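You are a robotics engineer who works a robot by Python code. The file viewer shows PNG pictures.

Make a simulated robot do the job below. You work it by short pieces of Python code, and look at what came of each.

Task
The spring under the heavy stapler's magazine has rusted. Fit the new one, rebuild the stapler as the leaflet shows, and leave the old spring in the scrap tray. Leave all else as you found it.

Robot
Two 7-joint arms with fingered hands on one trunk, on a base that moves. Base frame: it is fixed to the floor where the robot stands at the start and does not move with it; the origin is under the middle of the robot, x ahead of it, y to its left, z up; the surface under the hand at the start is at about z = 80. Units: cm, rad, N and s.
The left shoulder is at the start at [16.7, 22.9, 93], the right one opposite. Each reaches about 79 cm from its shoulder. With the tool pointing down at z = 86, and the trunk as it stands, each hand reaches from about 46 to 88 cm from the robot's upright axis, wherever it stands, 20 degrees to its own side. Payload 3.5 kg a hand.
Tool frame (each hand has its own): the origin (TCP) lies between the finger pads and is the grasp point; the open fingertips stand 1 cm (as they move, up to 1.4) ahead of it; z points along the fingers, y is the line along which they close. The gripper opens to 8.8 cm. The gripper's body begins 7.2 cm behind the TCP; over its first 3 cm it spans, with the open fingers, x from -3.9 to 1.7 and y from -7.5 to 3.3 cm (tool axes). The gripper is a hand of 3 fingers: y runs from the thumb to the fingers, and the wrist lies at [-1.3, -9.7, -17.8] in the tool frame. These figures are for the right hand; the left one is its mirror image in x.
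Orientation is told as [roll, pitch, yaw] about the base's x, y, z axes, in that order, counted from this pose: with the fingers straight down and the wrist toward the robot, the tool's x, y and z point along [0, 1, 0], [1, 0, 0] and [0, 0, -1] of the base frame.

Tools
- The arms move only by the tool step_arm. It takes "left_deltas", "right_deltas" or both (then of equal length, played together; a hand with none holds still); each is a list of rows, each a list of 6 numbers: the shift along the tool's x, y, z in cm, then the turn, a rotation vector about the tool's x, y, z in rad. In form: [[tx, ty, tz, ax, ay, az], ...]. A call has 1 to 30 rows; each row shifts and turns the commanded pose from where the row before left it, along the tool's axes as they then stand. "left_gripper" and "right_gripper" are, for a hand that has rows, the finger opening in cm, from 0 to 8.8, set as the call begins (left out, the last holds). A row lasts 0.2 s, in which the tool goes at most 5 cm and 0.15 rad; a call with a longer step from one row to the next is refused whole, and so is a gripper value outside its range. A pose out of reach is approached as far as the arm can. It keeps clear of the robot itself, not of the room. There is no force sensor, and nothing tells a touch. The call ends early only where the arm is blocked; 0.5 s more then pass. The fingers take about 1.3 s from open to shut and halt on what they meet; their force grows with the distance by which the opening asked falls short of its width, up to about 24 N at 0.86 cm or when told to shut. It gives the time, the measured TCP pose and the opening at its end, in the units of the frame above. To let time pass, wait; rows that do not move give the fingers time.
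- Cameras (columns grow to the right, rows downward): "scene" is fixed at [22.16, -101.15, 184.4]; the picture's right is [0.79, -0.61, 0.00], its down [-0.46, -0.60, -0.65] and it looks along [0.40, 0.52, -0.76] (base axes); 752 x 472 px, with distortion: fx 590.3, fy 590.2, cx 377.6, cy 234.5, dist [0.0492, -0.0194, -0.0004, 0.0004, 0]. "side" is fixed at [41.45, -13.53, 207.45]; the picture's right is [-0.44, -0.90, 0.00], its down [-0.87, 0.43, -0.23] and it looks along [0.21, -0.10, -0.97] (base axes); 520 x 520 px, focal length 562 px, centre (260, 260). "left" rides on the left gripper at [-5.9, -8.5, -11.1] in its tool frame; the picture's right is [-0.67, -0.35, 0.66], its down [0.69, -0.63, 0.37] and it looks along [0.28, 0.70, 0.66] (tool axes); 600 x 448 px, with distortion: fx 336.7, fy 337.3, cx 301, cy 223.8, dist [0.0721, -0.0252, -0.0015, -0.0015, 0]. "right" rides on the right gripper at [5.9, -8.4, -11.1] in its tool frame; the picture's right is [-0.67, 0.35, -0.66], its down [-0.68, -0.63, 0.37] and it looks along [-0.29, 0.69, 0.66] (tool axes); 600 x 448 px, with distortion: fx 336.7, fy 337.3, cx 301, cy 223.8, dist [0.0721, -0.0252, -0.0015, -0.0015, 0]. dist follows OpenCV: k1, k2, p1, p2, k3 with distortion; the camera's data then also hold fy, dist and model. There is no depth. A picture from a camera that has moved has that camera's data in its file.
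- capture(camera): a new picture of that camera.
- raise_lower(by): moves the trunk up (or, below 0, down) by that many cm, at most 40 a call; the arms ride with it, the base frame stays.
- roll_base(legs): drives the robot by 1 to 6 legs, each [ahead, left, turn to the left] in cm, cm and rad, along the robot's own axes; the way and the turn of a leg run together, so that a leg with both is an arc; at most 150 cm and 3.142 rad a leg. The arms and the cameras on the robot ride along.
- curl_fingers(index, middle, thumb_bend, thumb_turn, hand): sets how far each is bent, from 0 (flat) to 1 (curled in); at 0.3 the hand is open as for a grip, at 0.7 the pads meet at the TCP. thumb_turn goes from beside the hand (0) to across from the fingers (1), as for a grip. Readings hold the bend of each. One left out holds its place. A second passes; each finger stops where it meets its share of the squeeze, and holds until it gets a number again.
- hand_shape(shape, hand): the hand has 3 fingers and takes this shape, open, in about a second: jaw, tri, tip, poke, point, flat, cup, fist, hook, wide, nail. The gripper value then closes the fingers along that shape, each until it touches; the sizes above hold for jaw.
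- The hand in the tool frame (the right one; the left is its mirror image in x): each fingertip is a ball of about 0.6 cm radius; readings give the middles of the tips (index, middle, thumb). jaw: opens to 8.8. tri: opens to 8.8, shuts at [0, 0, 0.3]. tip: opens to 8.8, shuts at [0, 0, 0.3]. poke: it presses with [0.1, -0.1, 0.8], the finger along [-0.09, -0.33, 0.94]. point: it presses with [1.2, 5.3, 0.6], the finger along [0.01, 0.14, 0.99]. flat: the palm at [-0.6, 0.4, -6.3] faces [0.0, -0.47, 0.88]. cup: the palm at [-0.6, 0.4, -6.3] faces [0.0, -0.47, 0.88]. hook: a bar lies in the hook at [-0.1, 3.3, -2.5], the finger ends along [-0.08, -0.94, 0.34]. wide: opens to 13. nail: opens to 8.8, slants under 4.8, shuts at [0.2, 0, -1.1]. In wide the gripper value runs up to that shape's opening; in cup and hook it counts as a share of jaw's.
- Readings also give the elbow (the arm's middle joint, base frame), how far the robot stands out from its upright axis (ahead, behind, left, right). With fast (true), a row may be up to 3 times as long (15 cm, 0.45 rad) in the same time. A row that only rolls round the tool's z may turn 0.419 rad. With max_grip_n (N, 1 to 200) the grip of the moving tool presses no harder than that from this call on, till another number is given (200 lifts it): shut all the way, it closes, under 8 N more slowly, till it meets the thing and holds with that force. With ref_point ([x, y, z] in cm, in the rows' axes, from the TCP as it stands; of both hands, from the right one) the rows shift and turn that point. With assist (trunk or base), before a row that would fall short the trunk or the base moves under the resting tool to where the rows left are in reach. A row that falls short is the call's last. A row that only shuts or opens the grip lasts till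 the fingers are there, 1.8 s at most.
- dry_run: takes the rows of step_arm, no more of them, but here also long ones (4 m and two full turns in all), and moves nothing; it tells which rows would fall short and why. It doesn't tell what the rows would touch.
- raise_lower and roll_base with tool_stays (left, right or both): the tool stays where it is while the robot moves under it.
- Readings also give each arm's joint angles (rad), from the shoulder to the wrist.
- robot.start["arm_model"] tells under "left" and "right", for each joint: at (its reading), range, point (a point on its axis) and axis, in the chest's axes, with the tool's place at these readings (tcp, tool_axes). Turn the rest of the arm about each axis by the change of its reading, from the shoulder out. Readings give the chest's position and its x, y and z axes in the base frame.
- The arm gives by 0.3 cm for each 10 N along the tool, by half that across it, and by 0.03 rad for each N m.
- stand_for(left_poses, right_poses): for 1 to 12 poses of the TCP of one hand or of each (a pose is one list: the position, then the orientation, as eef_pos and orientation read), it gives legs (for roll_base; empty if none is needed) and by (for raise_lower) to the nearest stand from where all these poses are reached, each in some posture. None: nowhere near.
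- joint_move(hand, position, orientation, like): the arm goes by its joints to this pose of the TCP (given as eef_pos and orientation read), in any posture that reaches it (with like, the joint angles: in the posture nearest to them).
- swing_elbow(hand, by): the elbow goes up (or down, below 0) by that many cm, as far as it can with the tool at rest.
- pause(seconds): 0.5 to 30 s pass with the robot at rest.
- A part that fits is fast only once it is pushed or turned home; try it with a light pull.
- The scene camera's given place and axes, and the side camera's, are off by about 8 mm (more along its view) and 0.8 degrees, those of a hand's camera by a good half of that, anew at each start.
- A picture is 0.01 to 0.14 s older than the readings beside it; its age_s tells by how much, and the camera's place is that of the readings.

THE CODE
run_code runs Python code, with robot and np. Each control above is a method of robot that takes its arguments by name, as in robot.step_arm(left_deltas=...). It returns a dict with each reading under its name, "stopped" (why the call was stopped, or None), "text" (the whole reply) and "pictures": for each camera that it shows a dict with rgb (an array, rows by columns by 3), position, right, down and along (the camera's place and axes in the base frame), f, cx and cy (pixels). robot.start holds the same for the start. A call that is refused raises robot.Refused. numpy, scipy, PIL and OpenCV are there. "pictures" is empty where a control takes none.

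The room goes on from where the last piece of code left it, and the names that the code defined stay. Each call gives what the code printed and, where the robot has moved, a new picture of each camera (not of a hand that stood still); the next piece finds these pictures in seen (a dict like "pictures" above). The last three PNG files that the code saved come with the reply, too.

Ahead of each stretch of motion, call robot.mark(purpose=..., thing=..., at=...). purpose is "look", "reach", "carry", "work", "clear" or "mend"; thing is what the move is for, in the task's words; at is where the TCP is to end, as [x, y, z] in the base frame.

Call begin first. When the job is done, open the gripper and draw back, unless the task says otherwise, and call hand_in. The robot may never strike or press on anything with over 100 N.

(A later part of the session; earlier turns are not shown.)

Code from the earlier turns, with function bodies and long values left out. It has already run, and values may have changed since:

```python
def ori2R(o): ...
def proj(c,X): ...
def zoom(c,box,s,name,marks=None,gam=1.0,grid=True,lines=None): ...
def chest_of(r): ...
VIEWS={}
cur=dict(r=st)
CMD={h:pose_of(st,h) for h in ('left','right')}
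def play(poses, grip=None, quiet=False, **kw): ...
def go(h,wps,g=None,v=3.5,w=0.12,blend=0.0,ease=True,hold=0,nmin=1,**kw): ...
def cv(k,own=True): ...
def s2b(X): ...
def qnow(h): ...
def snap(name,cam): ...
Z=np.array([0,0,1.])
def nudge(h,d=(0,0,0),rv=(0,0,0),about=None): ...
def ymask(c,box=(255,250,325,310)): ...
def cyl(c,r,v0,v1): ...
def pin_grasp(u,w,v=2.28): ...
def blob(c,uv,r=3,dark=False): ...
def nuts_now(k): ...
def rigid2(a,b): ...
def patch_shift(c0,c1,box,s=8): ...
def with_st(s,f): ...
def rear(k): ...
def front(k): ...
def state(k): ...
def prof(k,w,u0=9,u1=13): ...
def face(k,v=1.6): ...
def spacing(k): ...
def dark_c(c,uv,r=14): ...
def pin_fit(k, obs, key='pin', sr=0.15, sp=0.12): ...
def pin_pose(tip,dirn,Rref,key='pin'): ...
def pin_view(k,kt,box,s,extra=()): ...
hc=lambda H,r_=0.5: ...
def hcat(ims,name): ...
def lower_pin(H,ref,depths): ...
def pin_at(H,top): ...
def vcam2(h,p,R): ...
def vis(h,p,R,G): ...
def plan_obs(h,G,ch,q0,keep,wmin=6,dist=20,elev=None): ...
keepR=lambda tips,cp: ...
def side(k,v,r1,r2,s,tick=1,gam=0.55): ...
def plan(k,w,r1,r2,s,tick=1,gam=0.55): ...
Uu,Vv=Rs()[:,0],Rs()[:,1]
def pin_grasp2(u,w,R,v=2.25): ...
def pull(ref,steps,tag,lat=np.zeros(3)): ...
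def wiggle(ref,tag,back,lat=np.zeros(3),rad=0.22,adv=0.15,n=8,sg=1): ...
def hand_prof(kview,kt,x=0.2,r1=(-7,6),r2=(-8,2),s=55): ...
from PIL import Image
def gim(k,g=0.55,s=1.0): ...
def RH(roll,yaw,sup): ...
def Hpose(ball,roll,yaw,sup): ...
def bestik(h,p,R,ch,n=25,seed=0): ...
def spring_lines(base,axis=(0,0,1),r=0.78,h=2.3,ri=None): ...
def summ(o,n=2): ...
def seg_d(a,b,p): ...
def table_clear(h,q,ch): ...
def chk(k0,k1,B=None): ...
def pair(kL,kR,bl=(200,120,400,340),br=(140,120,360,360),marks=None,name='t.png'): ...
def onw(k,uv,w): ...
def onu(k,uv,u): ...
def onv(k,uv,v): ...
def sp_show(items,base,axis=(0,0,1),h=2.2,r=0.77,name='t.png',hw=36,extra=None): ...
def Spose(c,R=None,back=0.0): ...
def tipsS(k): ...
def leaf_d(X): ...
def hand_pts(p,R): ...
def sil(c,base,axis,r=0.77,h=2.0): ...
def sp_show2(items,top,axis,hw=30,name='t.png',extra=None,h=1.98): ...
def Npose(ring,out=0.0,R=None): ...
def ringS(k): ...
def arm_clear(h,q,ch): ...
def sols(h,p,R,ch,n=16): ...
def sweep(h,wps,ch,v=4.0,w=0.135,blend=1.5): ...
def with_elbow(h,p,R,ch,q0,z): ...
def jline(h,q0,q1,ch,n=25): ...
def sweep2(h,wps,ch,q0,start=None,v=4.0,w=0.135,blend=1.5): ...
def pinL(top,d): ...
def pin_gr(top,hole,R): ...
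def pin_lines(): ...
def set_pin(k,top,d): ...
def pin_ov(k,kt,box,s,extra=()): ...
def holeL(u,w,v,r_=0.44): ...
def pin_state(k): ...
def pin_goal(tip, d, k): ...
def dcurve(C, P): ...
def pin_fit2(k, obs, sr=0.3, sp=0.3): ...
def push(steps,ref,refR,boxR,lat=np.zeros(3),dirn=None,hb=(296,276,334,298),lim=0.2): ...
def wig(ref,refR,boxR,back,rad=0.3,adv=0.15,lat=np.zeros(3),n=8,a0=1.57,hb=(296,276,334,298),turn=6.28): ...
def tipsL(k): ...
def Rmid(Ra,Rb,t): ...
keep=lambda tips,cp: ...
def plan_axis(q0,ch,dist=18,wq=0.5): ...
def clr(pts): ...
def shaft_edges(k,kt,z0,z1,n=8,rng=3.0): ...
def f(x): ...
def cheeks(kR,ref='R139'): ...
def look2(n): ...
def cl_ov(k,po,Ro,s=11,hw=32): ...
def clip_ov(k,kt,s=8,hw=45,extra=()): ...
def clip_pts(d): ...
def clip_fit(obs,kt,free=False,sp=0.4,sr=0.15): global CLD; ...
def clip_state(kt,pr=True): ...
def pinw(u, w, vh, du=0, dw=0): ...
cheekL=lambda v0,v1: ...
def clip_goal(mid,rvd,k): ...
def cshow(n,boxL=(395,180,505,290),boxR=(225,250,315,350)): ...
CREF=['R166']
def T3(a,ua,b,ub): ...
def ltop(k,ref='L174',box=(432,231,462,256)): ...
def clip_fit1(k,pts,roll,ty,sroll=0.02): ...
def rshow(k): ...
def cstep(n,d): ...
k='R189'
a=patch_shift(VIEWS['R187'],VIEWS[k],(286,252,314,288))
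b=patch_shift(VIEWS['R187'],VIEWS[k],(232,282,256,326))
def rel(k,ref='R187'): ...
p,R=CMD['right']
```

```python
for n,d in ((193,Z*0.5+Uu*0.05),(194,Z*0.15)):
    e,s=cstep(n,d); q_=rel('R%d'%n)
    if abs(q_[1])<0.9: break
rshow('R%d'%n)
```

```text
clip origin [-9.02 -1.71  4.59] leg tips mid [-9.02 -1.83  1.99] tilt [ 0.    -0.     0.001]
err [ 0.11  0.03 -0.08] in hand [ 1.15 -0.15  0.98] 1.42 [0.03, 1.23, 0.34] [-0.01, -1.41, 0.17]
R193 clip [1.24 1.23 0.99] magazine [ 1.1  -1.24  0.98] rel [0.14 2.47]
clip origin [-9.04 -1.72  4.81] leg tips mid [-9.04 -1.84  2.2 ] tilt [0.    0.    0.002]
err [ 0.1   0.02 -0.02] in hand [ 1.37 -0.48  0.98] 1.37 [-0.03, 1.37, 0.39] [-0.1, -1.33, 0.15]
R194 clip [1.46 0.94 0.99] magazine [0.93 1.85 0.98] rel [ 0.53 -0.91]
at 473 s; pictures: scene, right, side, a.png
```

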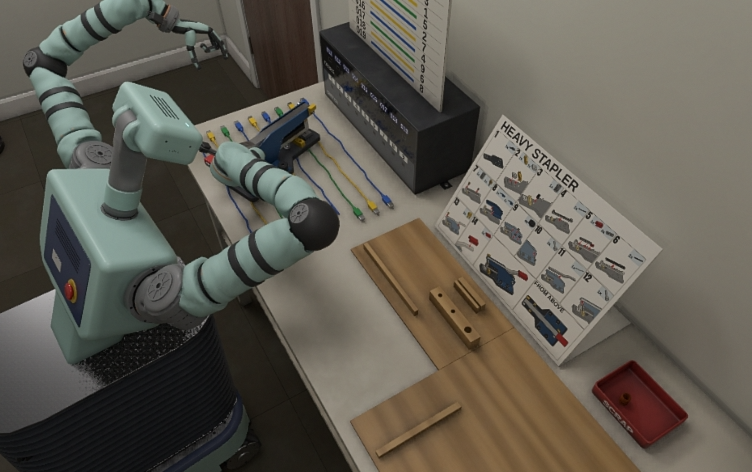

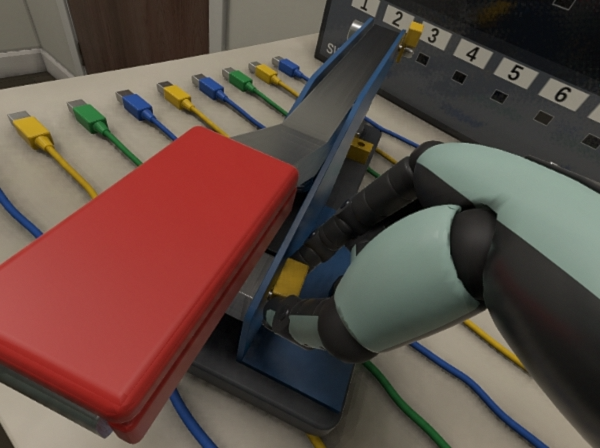

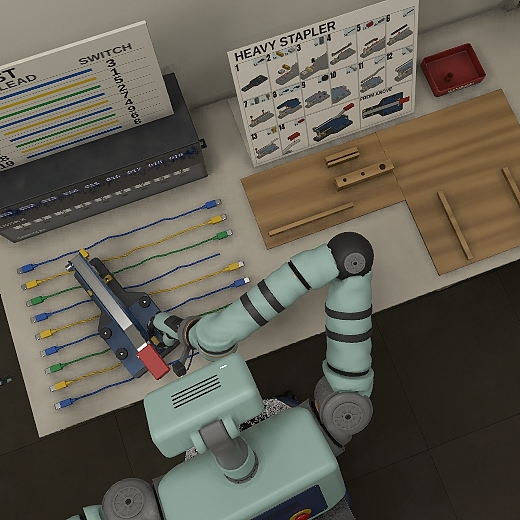

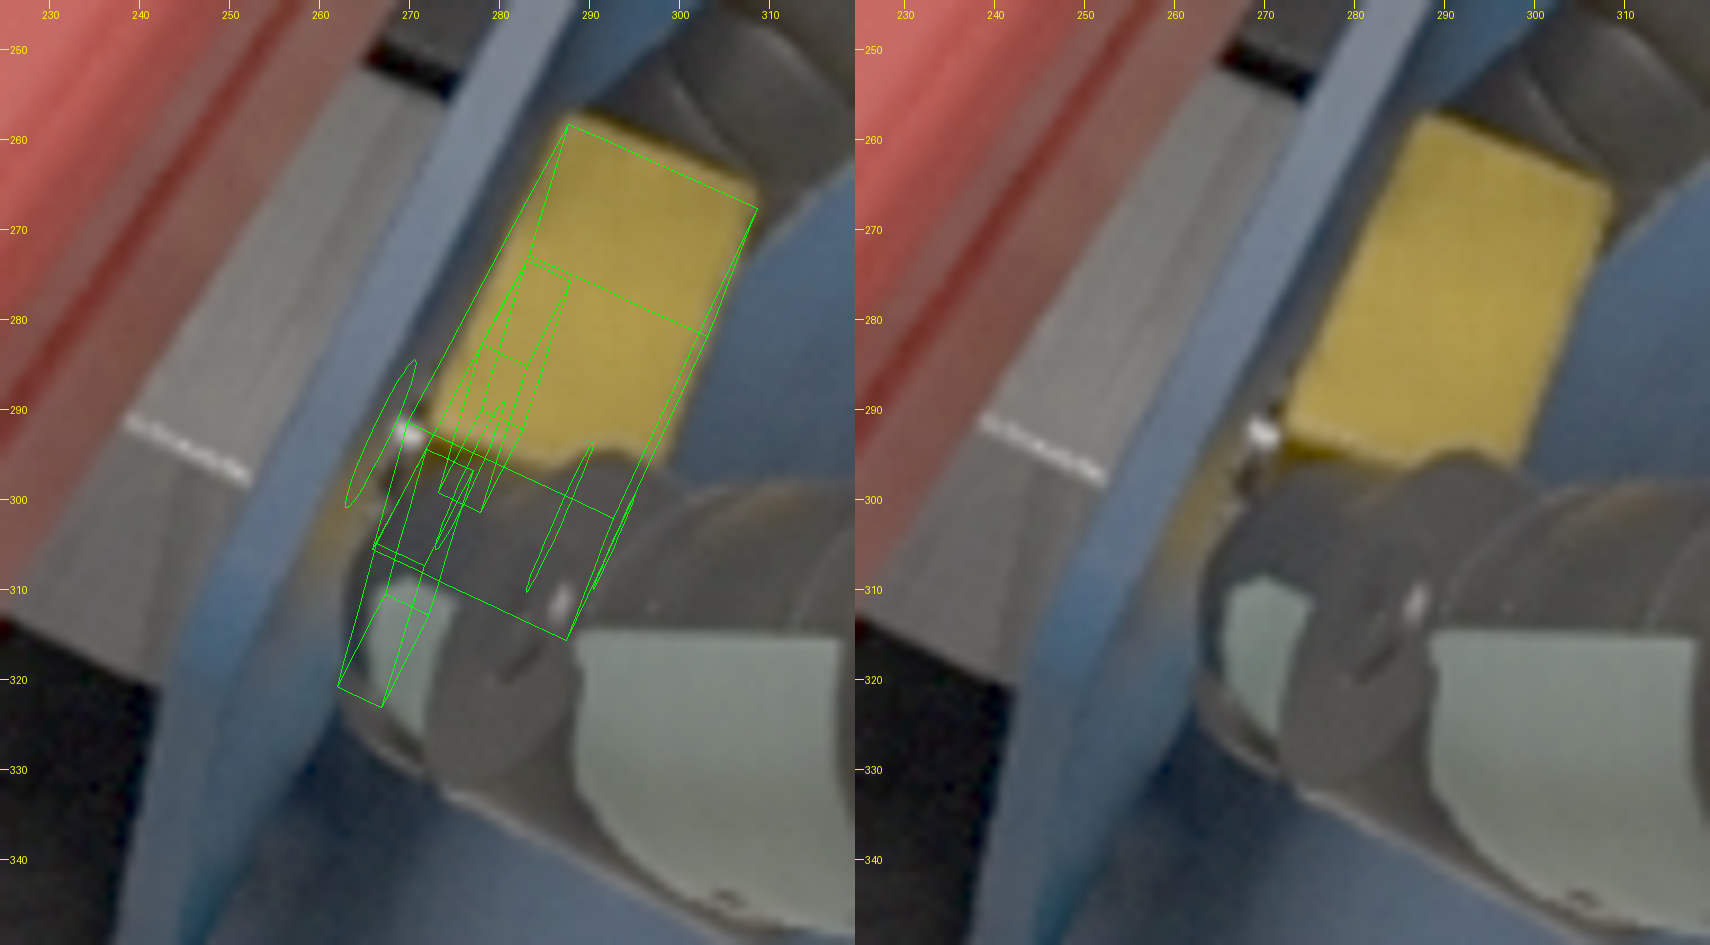

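```python
e,s=cstep(195,-Z*0.27+Vv*0.04); q_=rel('R195')
rshow('R195')
```

```text
clip origin [-9.13 -1.63  4.56] leg tips mid [-9.12 -1.75  1.95] tilt [ 0.    -0.002  0.001]
err [0.01 0.07 0.  ] in hand [ 1.63 -0.77  0.97] 1.38 [-0.03, 1.37, 0.39] [-0.1, -1.33, 0.15]
R195 clip [1.92 0.74 0.98] magazine [ 2.58 -0.74  0.98] rel [-0.66  1.48]
at 474 s; pictures: scene, side, a.png
```

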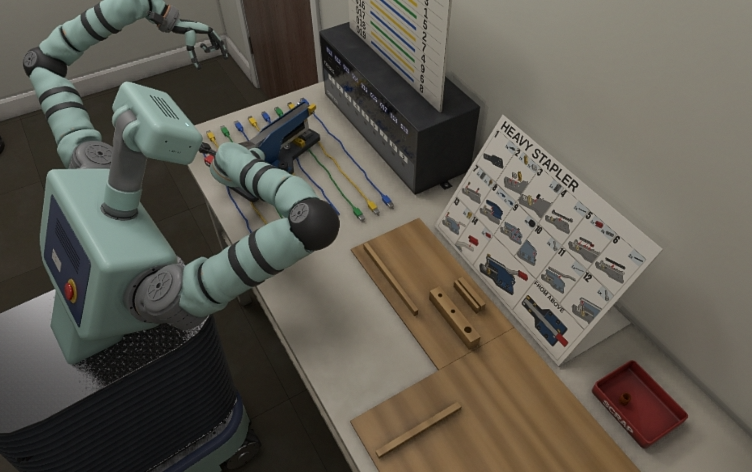

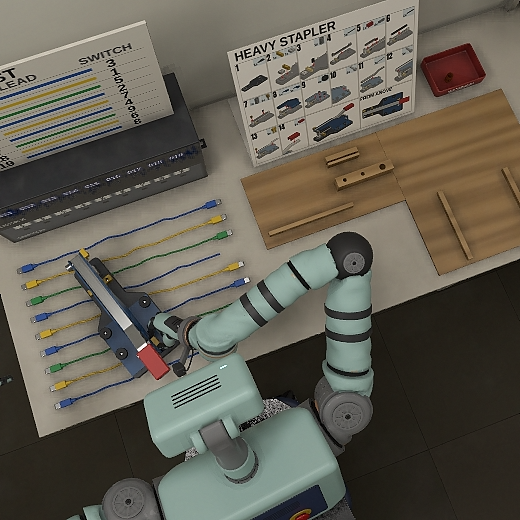

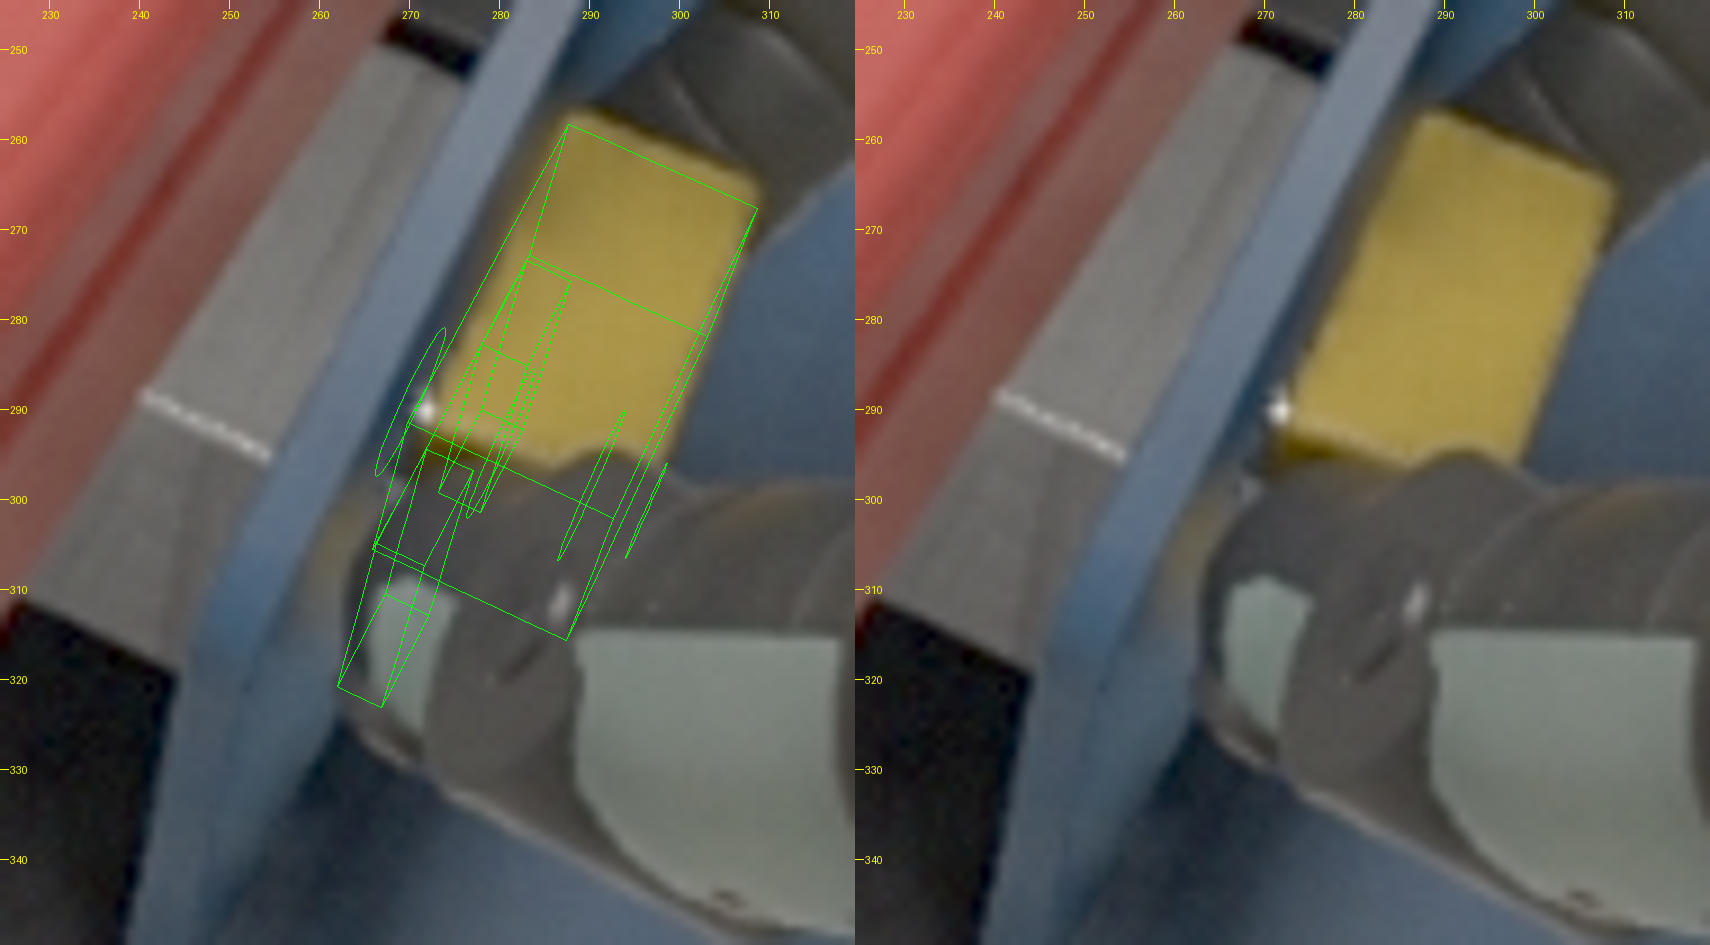

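```python
robot.mark(purpose="mend", thing="rear clip", at=[float(x) for x in CMD['right'][0]])
p,R=CMD['right']
r=play({'right':[(p-Vv*0.05,R)]*5},{'right':2.7},quiet=True); print(r['right_fingertips'])
snap('R196','right'); rel('R196'); clip_state('R196')
hcat([zoom(cv(k),(225,240,320,350),6.5,None,gam=0.55) for k in ('R186','R195','R196')],'a.png')
```

```text
[[0.03, 1.92, 0.32], [-0.74, -0.27, -3.99], [0.04, -2.04, 0.19]]
R196 clip [ 0.87 -0.77  0.98] magazine [ 1.06 -2.94  0.98] rel [-0.19  2.17]
clip origin [-9.09 -1.71  4.61] leg tips mid [-9.09 -1.83  2.01] tilt [-0.    -0.     0.003]
at 476 s; pictures: scene, right, side, a.png
```

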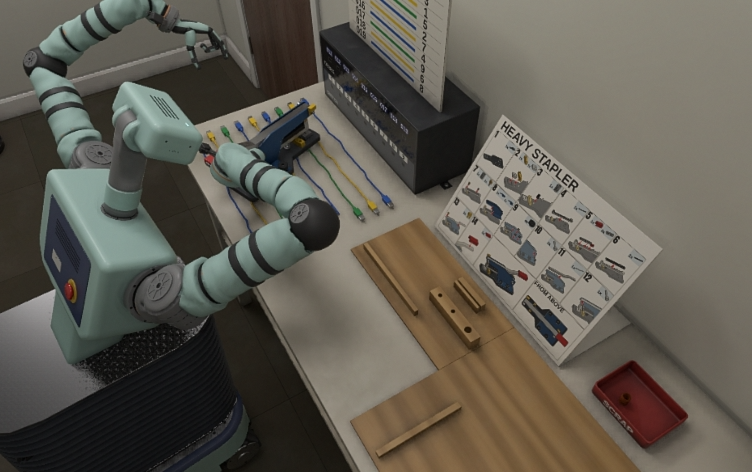

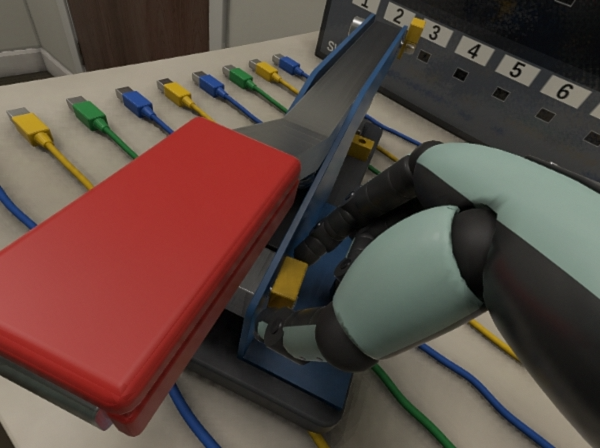

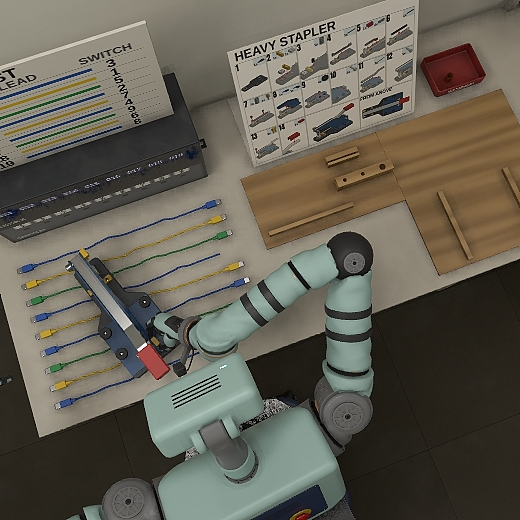

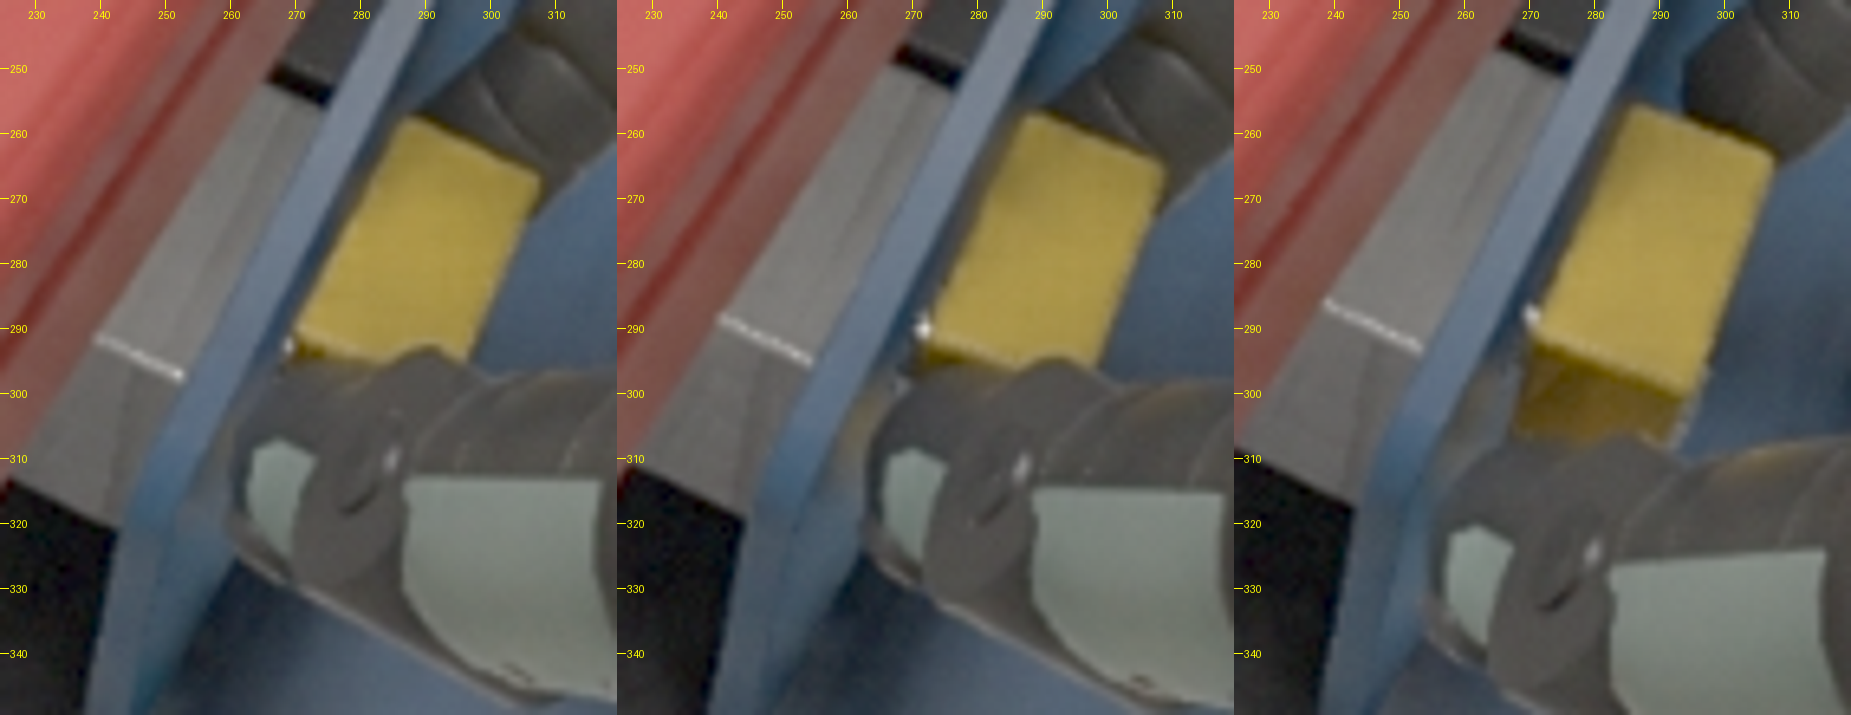

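```python
p,R=CMD['right']
r=play({'right':[(p+Z*0.1+Vv*0.03,R)]*4},{'right':0},max_grip_n=13); print(r['right_fingertips'])
snap('R197','right'); rel('R197'); clip_state('R197')
hcat([zoom(cv(k),(225,240,320,350),6.5,None,gam=0.55) for k in ('R186','R190','R197')],'a.png')
```

```text
right p [59.41  1.28 86.56] o [0.545 0.006 0.245] gap 1.83 err [-0.027  0.051 -0.028] [ 0.    -0.002  0.003] q [ 2.508  1.04  -1.515  2.316 -2.187  1.08  -1.396]
[[0.03, 1.33, 0.3], [-0.73, -0.27, -4.29], [-0.02, -1.44, 0.12]]
R197 clip [ 3.58 -1.26  0.98] magazine [ 3.73 -0.81  0.96] rel [-0.15 -0.45]
clip origin [-9.14 -1.66  4.61] leg tips mid [-9.13 -1.78  2.01] tilt [ 0.001 -0.002  0.003]
at 477 s; pictures: scene, right, side, a.png
```

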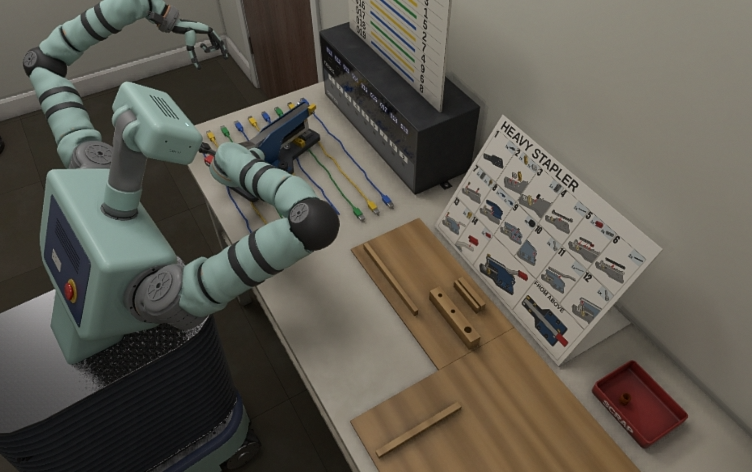

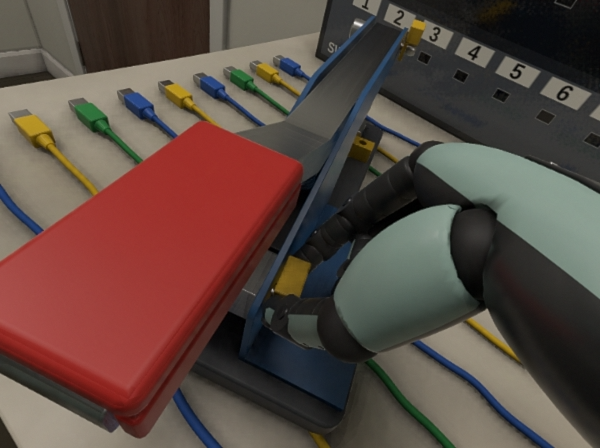

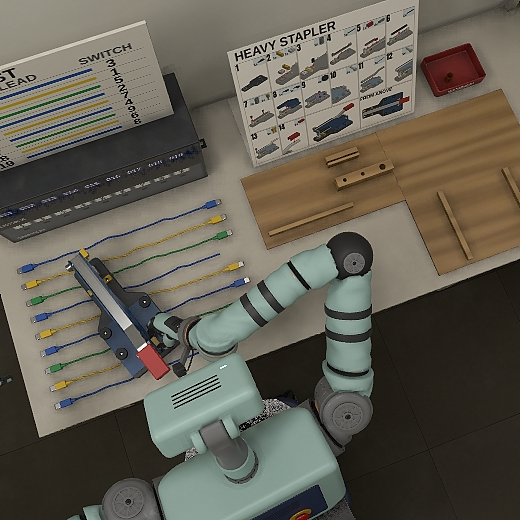

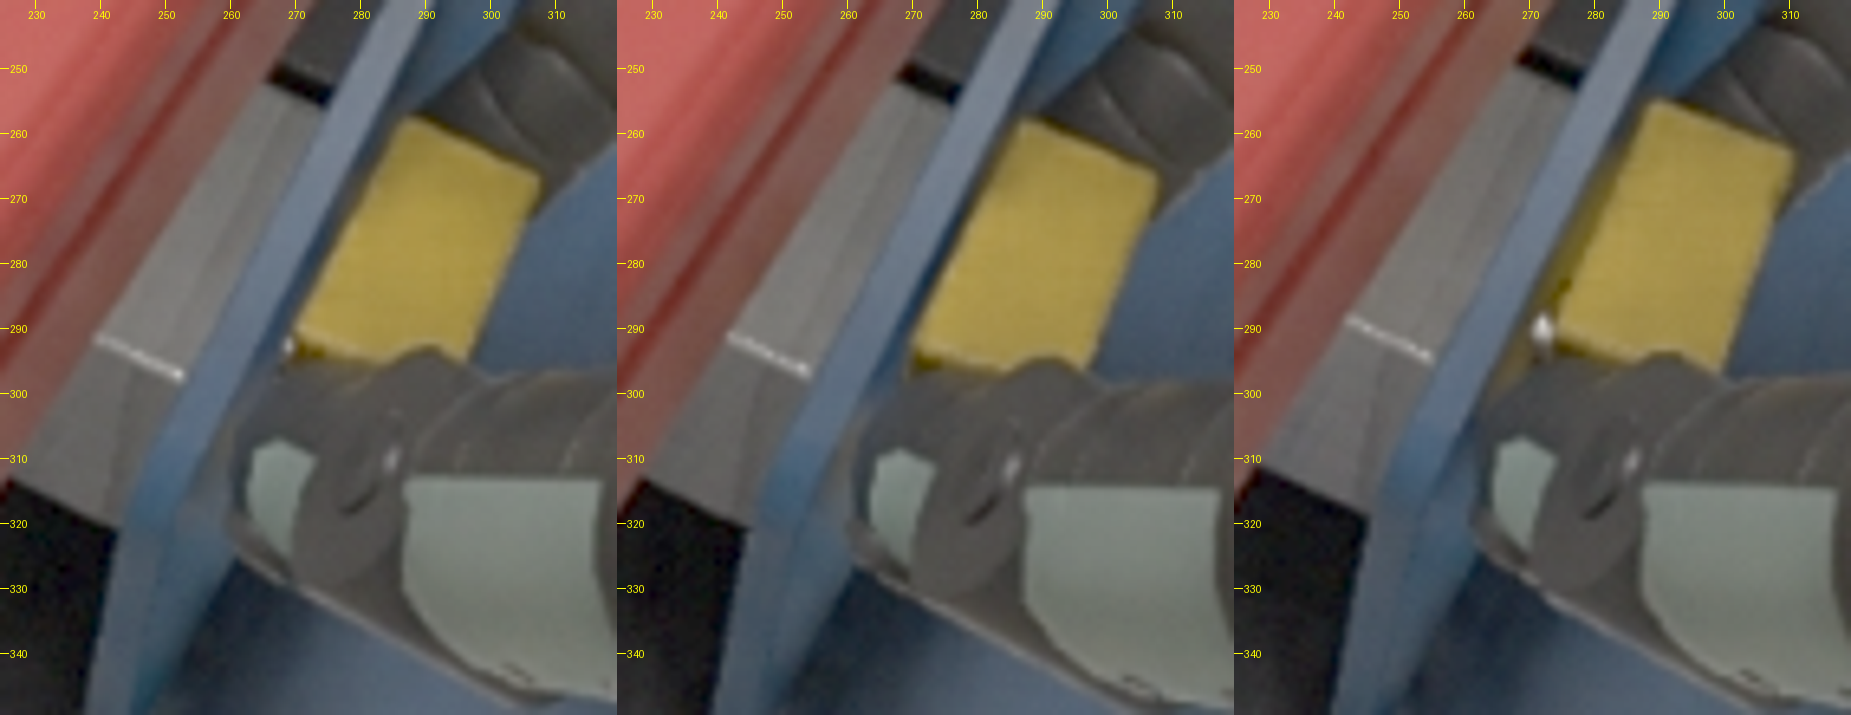

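```python
CREF[0]='R197'
e,s=cstep(198,-Z*0.28); q_=rel('R198')
if abs(q_[1])<1.1 and e[2]>0.08:
    p,R=CMD['right']
    robot.mark(purpose="clear", thing="rear clip", at=[float(x) for x in p+Z*3.7-Vv*2.2])
    r=play({'right':[(p+Z*0.12-Vv*0.03,R)]*4},{'right':2.8},quiet=True); print(r['right_fingertips'])
    snap('R199','right'); rel('R199')
    hcat([zoom(cv(k),(225,240,320,350),6.5,None,gam=0.55) for k in ('R196','R198','R199')],'a.png')
else: rshow('R198')
```

```text
clip origin [-9.07 -1.79  4.55] leg tips mid [-9.06 -1.91  1.95] tilt [ 0.001 -0.003  0.002]
err [ 0.07 -0.07  0.17] in hand [-1.57 -1.72  0.98] 1.69 [0.0, 1.31, 0.37] [0.08, -1.46, 0.13]
R198 clip [ 1.9  -3.1   0.99] magazine [ 1.06 -2.24  0.97] rel [ 0.84 -0.86]
[[0.14, 1.89, 0.28], [-0.64, -0.3, -4.35], [0.08, -1.88, 0.2]]
R199 clip [ 3.27 -3.65  0.98] magazine [ 2.05 -2.39  0.96] rel [ 1.22 -1.26]
at 479 s; pictures: scene, right, side, a.png
```

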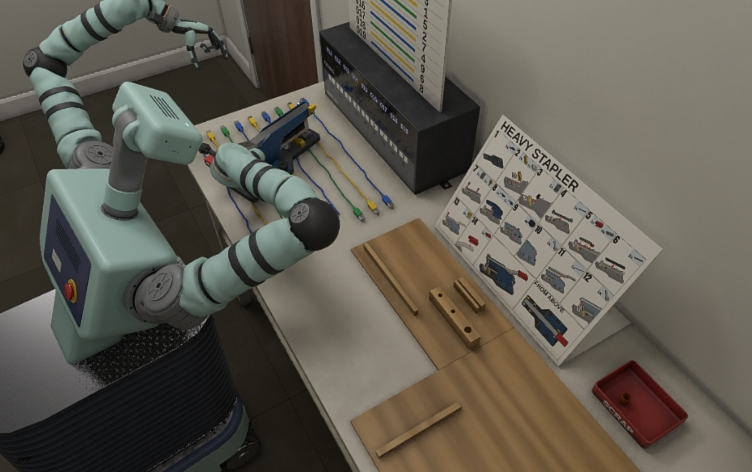

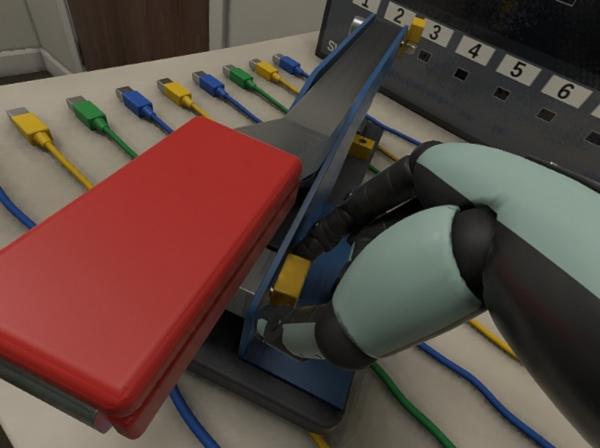

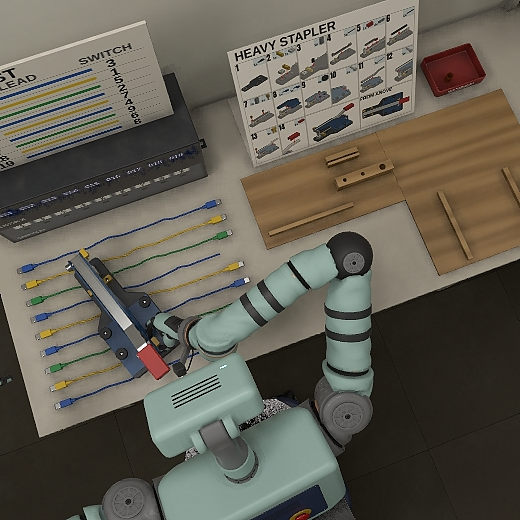

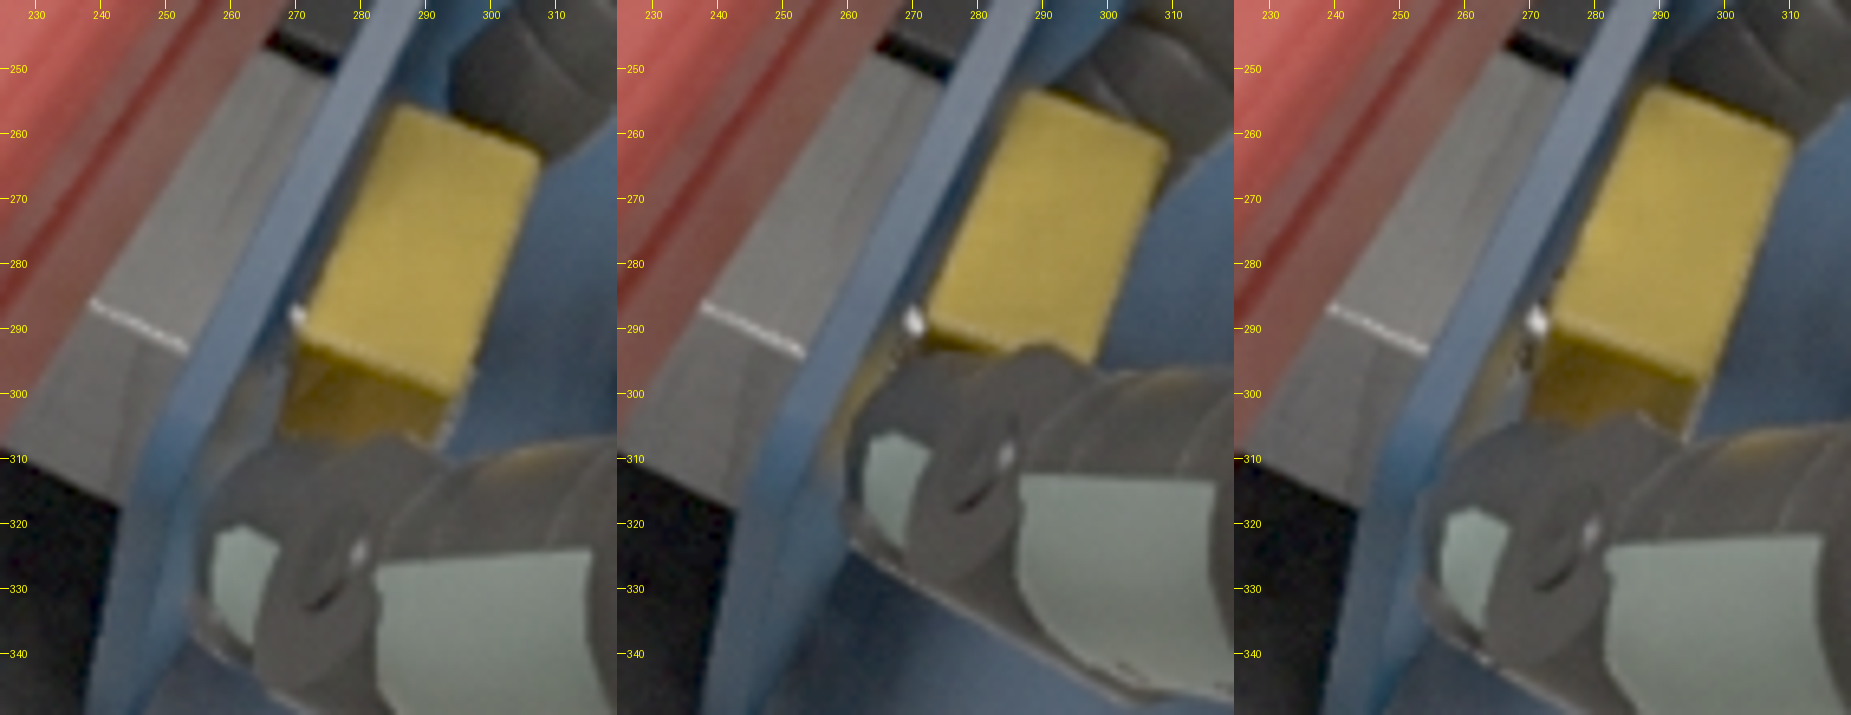

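```python
p,R=CMD['right']; ch=chest_of(cur['r'])
pF=np.array([63,-16,97.]); RF=ori2R([0.72,0,0.5])
robot.mark(purpose="clear", thing="rear clip", at=[63,-16,97])
r=go('right',[(p+Z*0.8-Vv*0.6,R),(p+Z*3.4-Vv*2.6,R)],v=1.2,blend=0.3,quiet=True)
snap('R200','right')
ps,Q=sweep2('right',[(pF,RF)],ch,qnow('right'))
r=go('right',[(pF,RF)],g=8.0,v=3.5)
snap('R201','right'); snap('L201','left'); snap('S201','scene'); snap('D201','side')
u,v=proj(cv('R200'),[s2b((-9,-2,4.2))])[0].astype(int); u2,v2=proj(cv('R15'),[s2b((-9,-2.2,4.2))])[0].astype(int)
hcat([zoom(cv('R200'),(u-55,v-50,u+45,v+50),9,None,gam=0.55),zoom(cv('R15'),(u2-55,v2-50,u2+45,v2+50),9,None,gam=0.55)],'a.png')
```

```text
6 miss 0.00 clear [35.2 20. ] el [ 51. -44. 107.] end q [ 2.33  1.66 -1.33  2.07 -1.1   1.03 -2.76] [ 43. -53. 102.]
right p [ 63.22 -15.89  97.09] o [0.72  0.001 0.498] gap 7.99 err [0.22 0.11 0.09] [-0.     0.001 -0.002] q [ 2.313  1.658 -1.288  2.07  -1.117  1.045 -2.744]
at 483 s; pictures: scene, right, side, a.png
```

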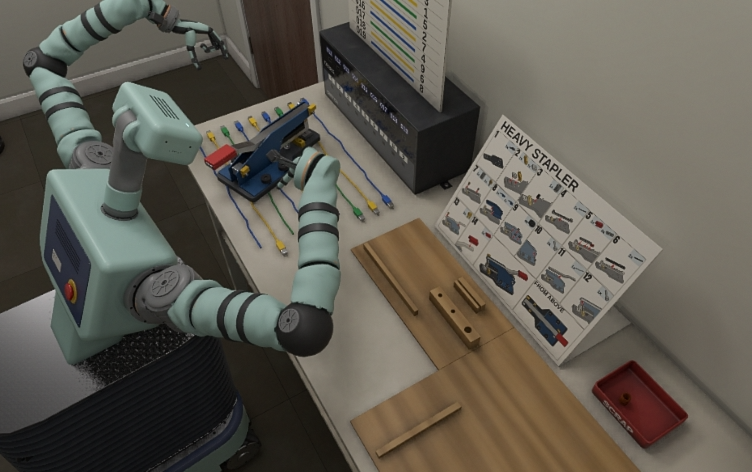

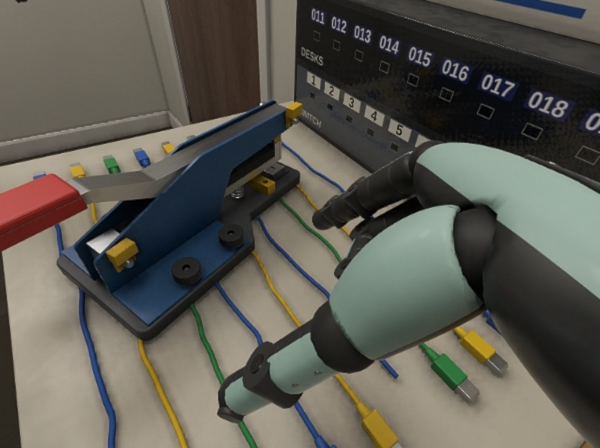

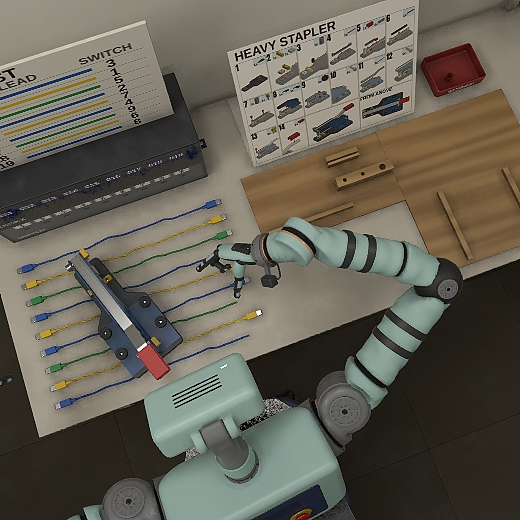

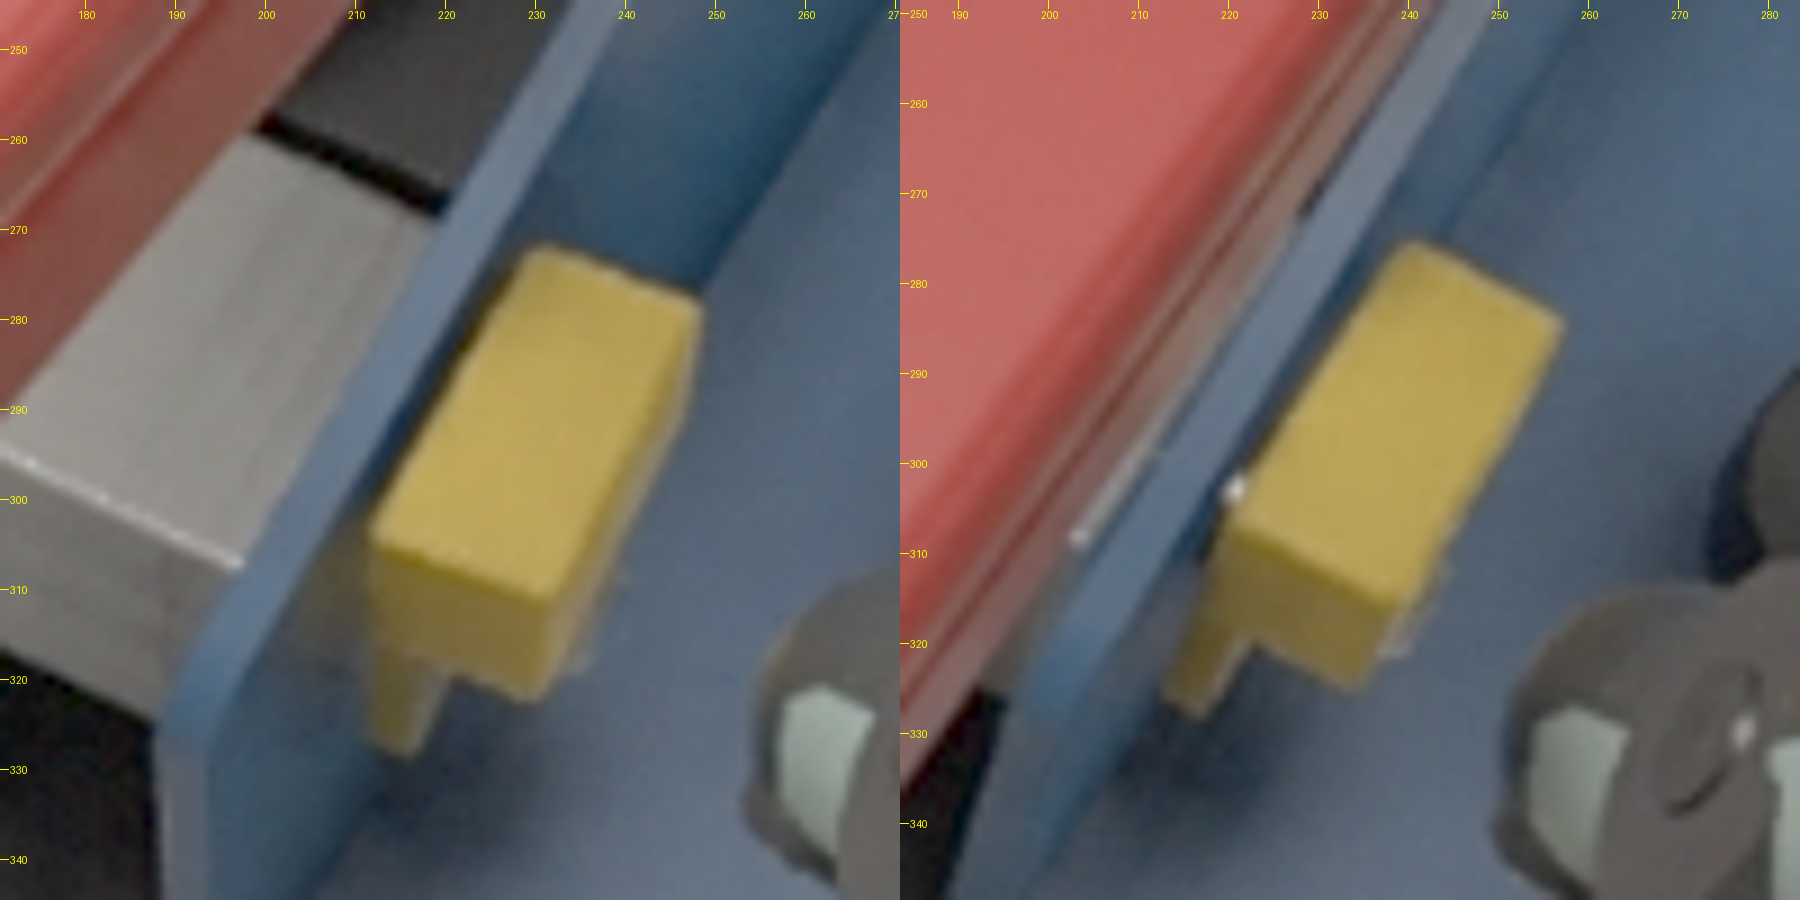

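```python
hcat([zoom(cv('R201'),(40,180,200,330),6.2,None,gam=0.55),zoom(cv('R201'),(190,85,320,215),7,None,gam=0.5)],'a.png')
hcat([zoom(cv('L201'),(395,120,600,330),4.6,None,gam=0.5),zoom(VIEWS['S201'],(570,340,710,460),7,None,gam=0.6)],'b.png')
s0=robot.start['pictures']
hcat([Image.fromarray(s0['side']['rgb']).resize((950,950),Image.BICUBIC),Image.fromarray(VIEWS['D201']['rgb']).resize((950,950),Image.BICUBIC)],'c.png')
```

```text
at 483 s; pictures: a.png, b.png, c.png
```

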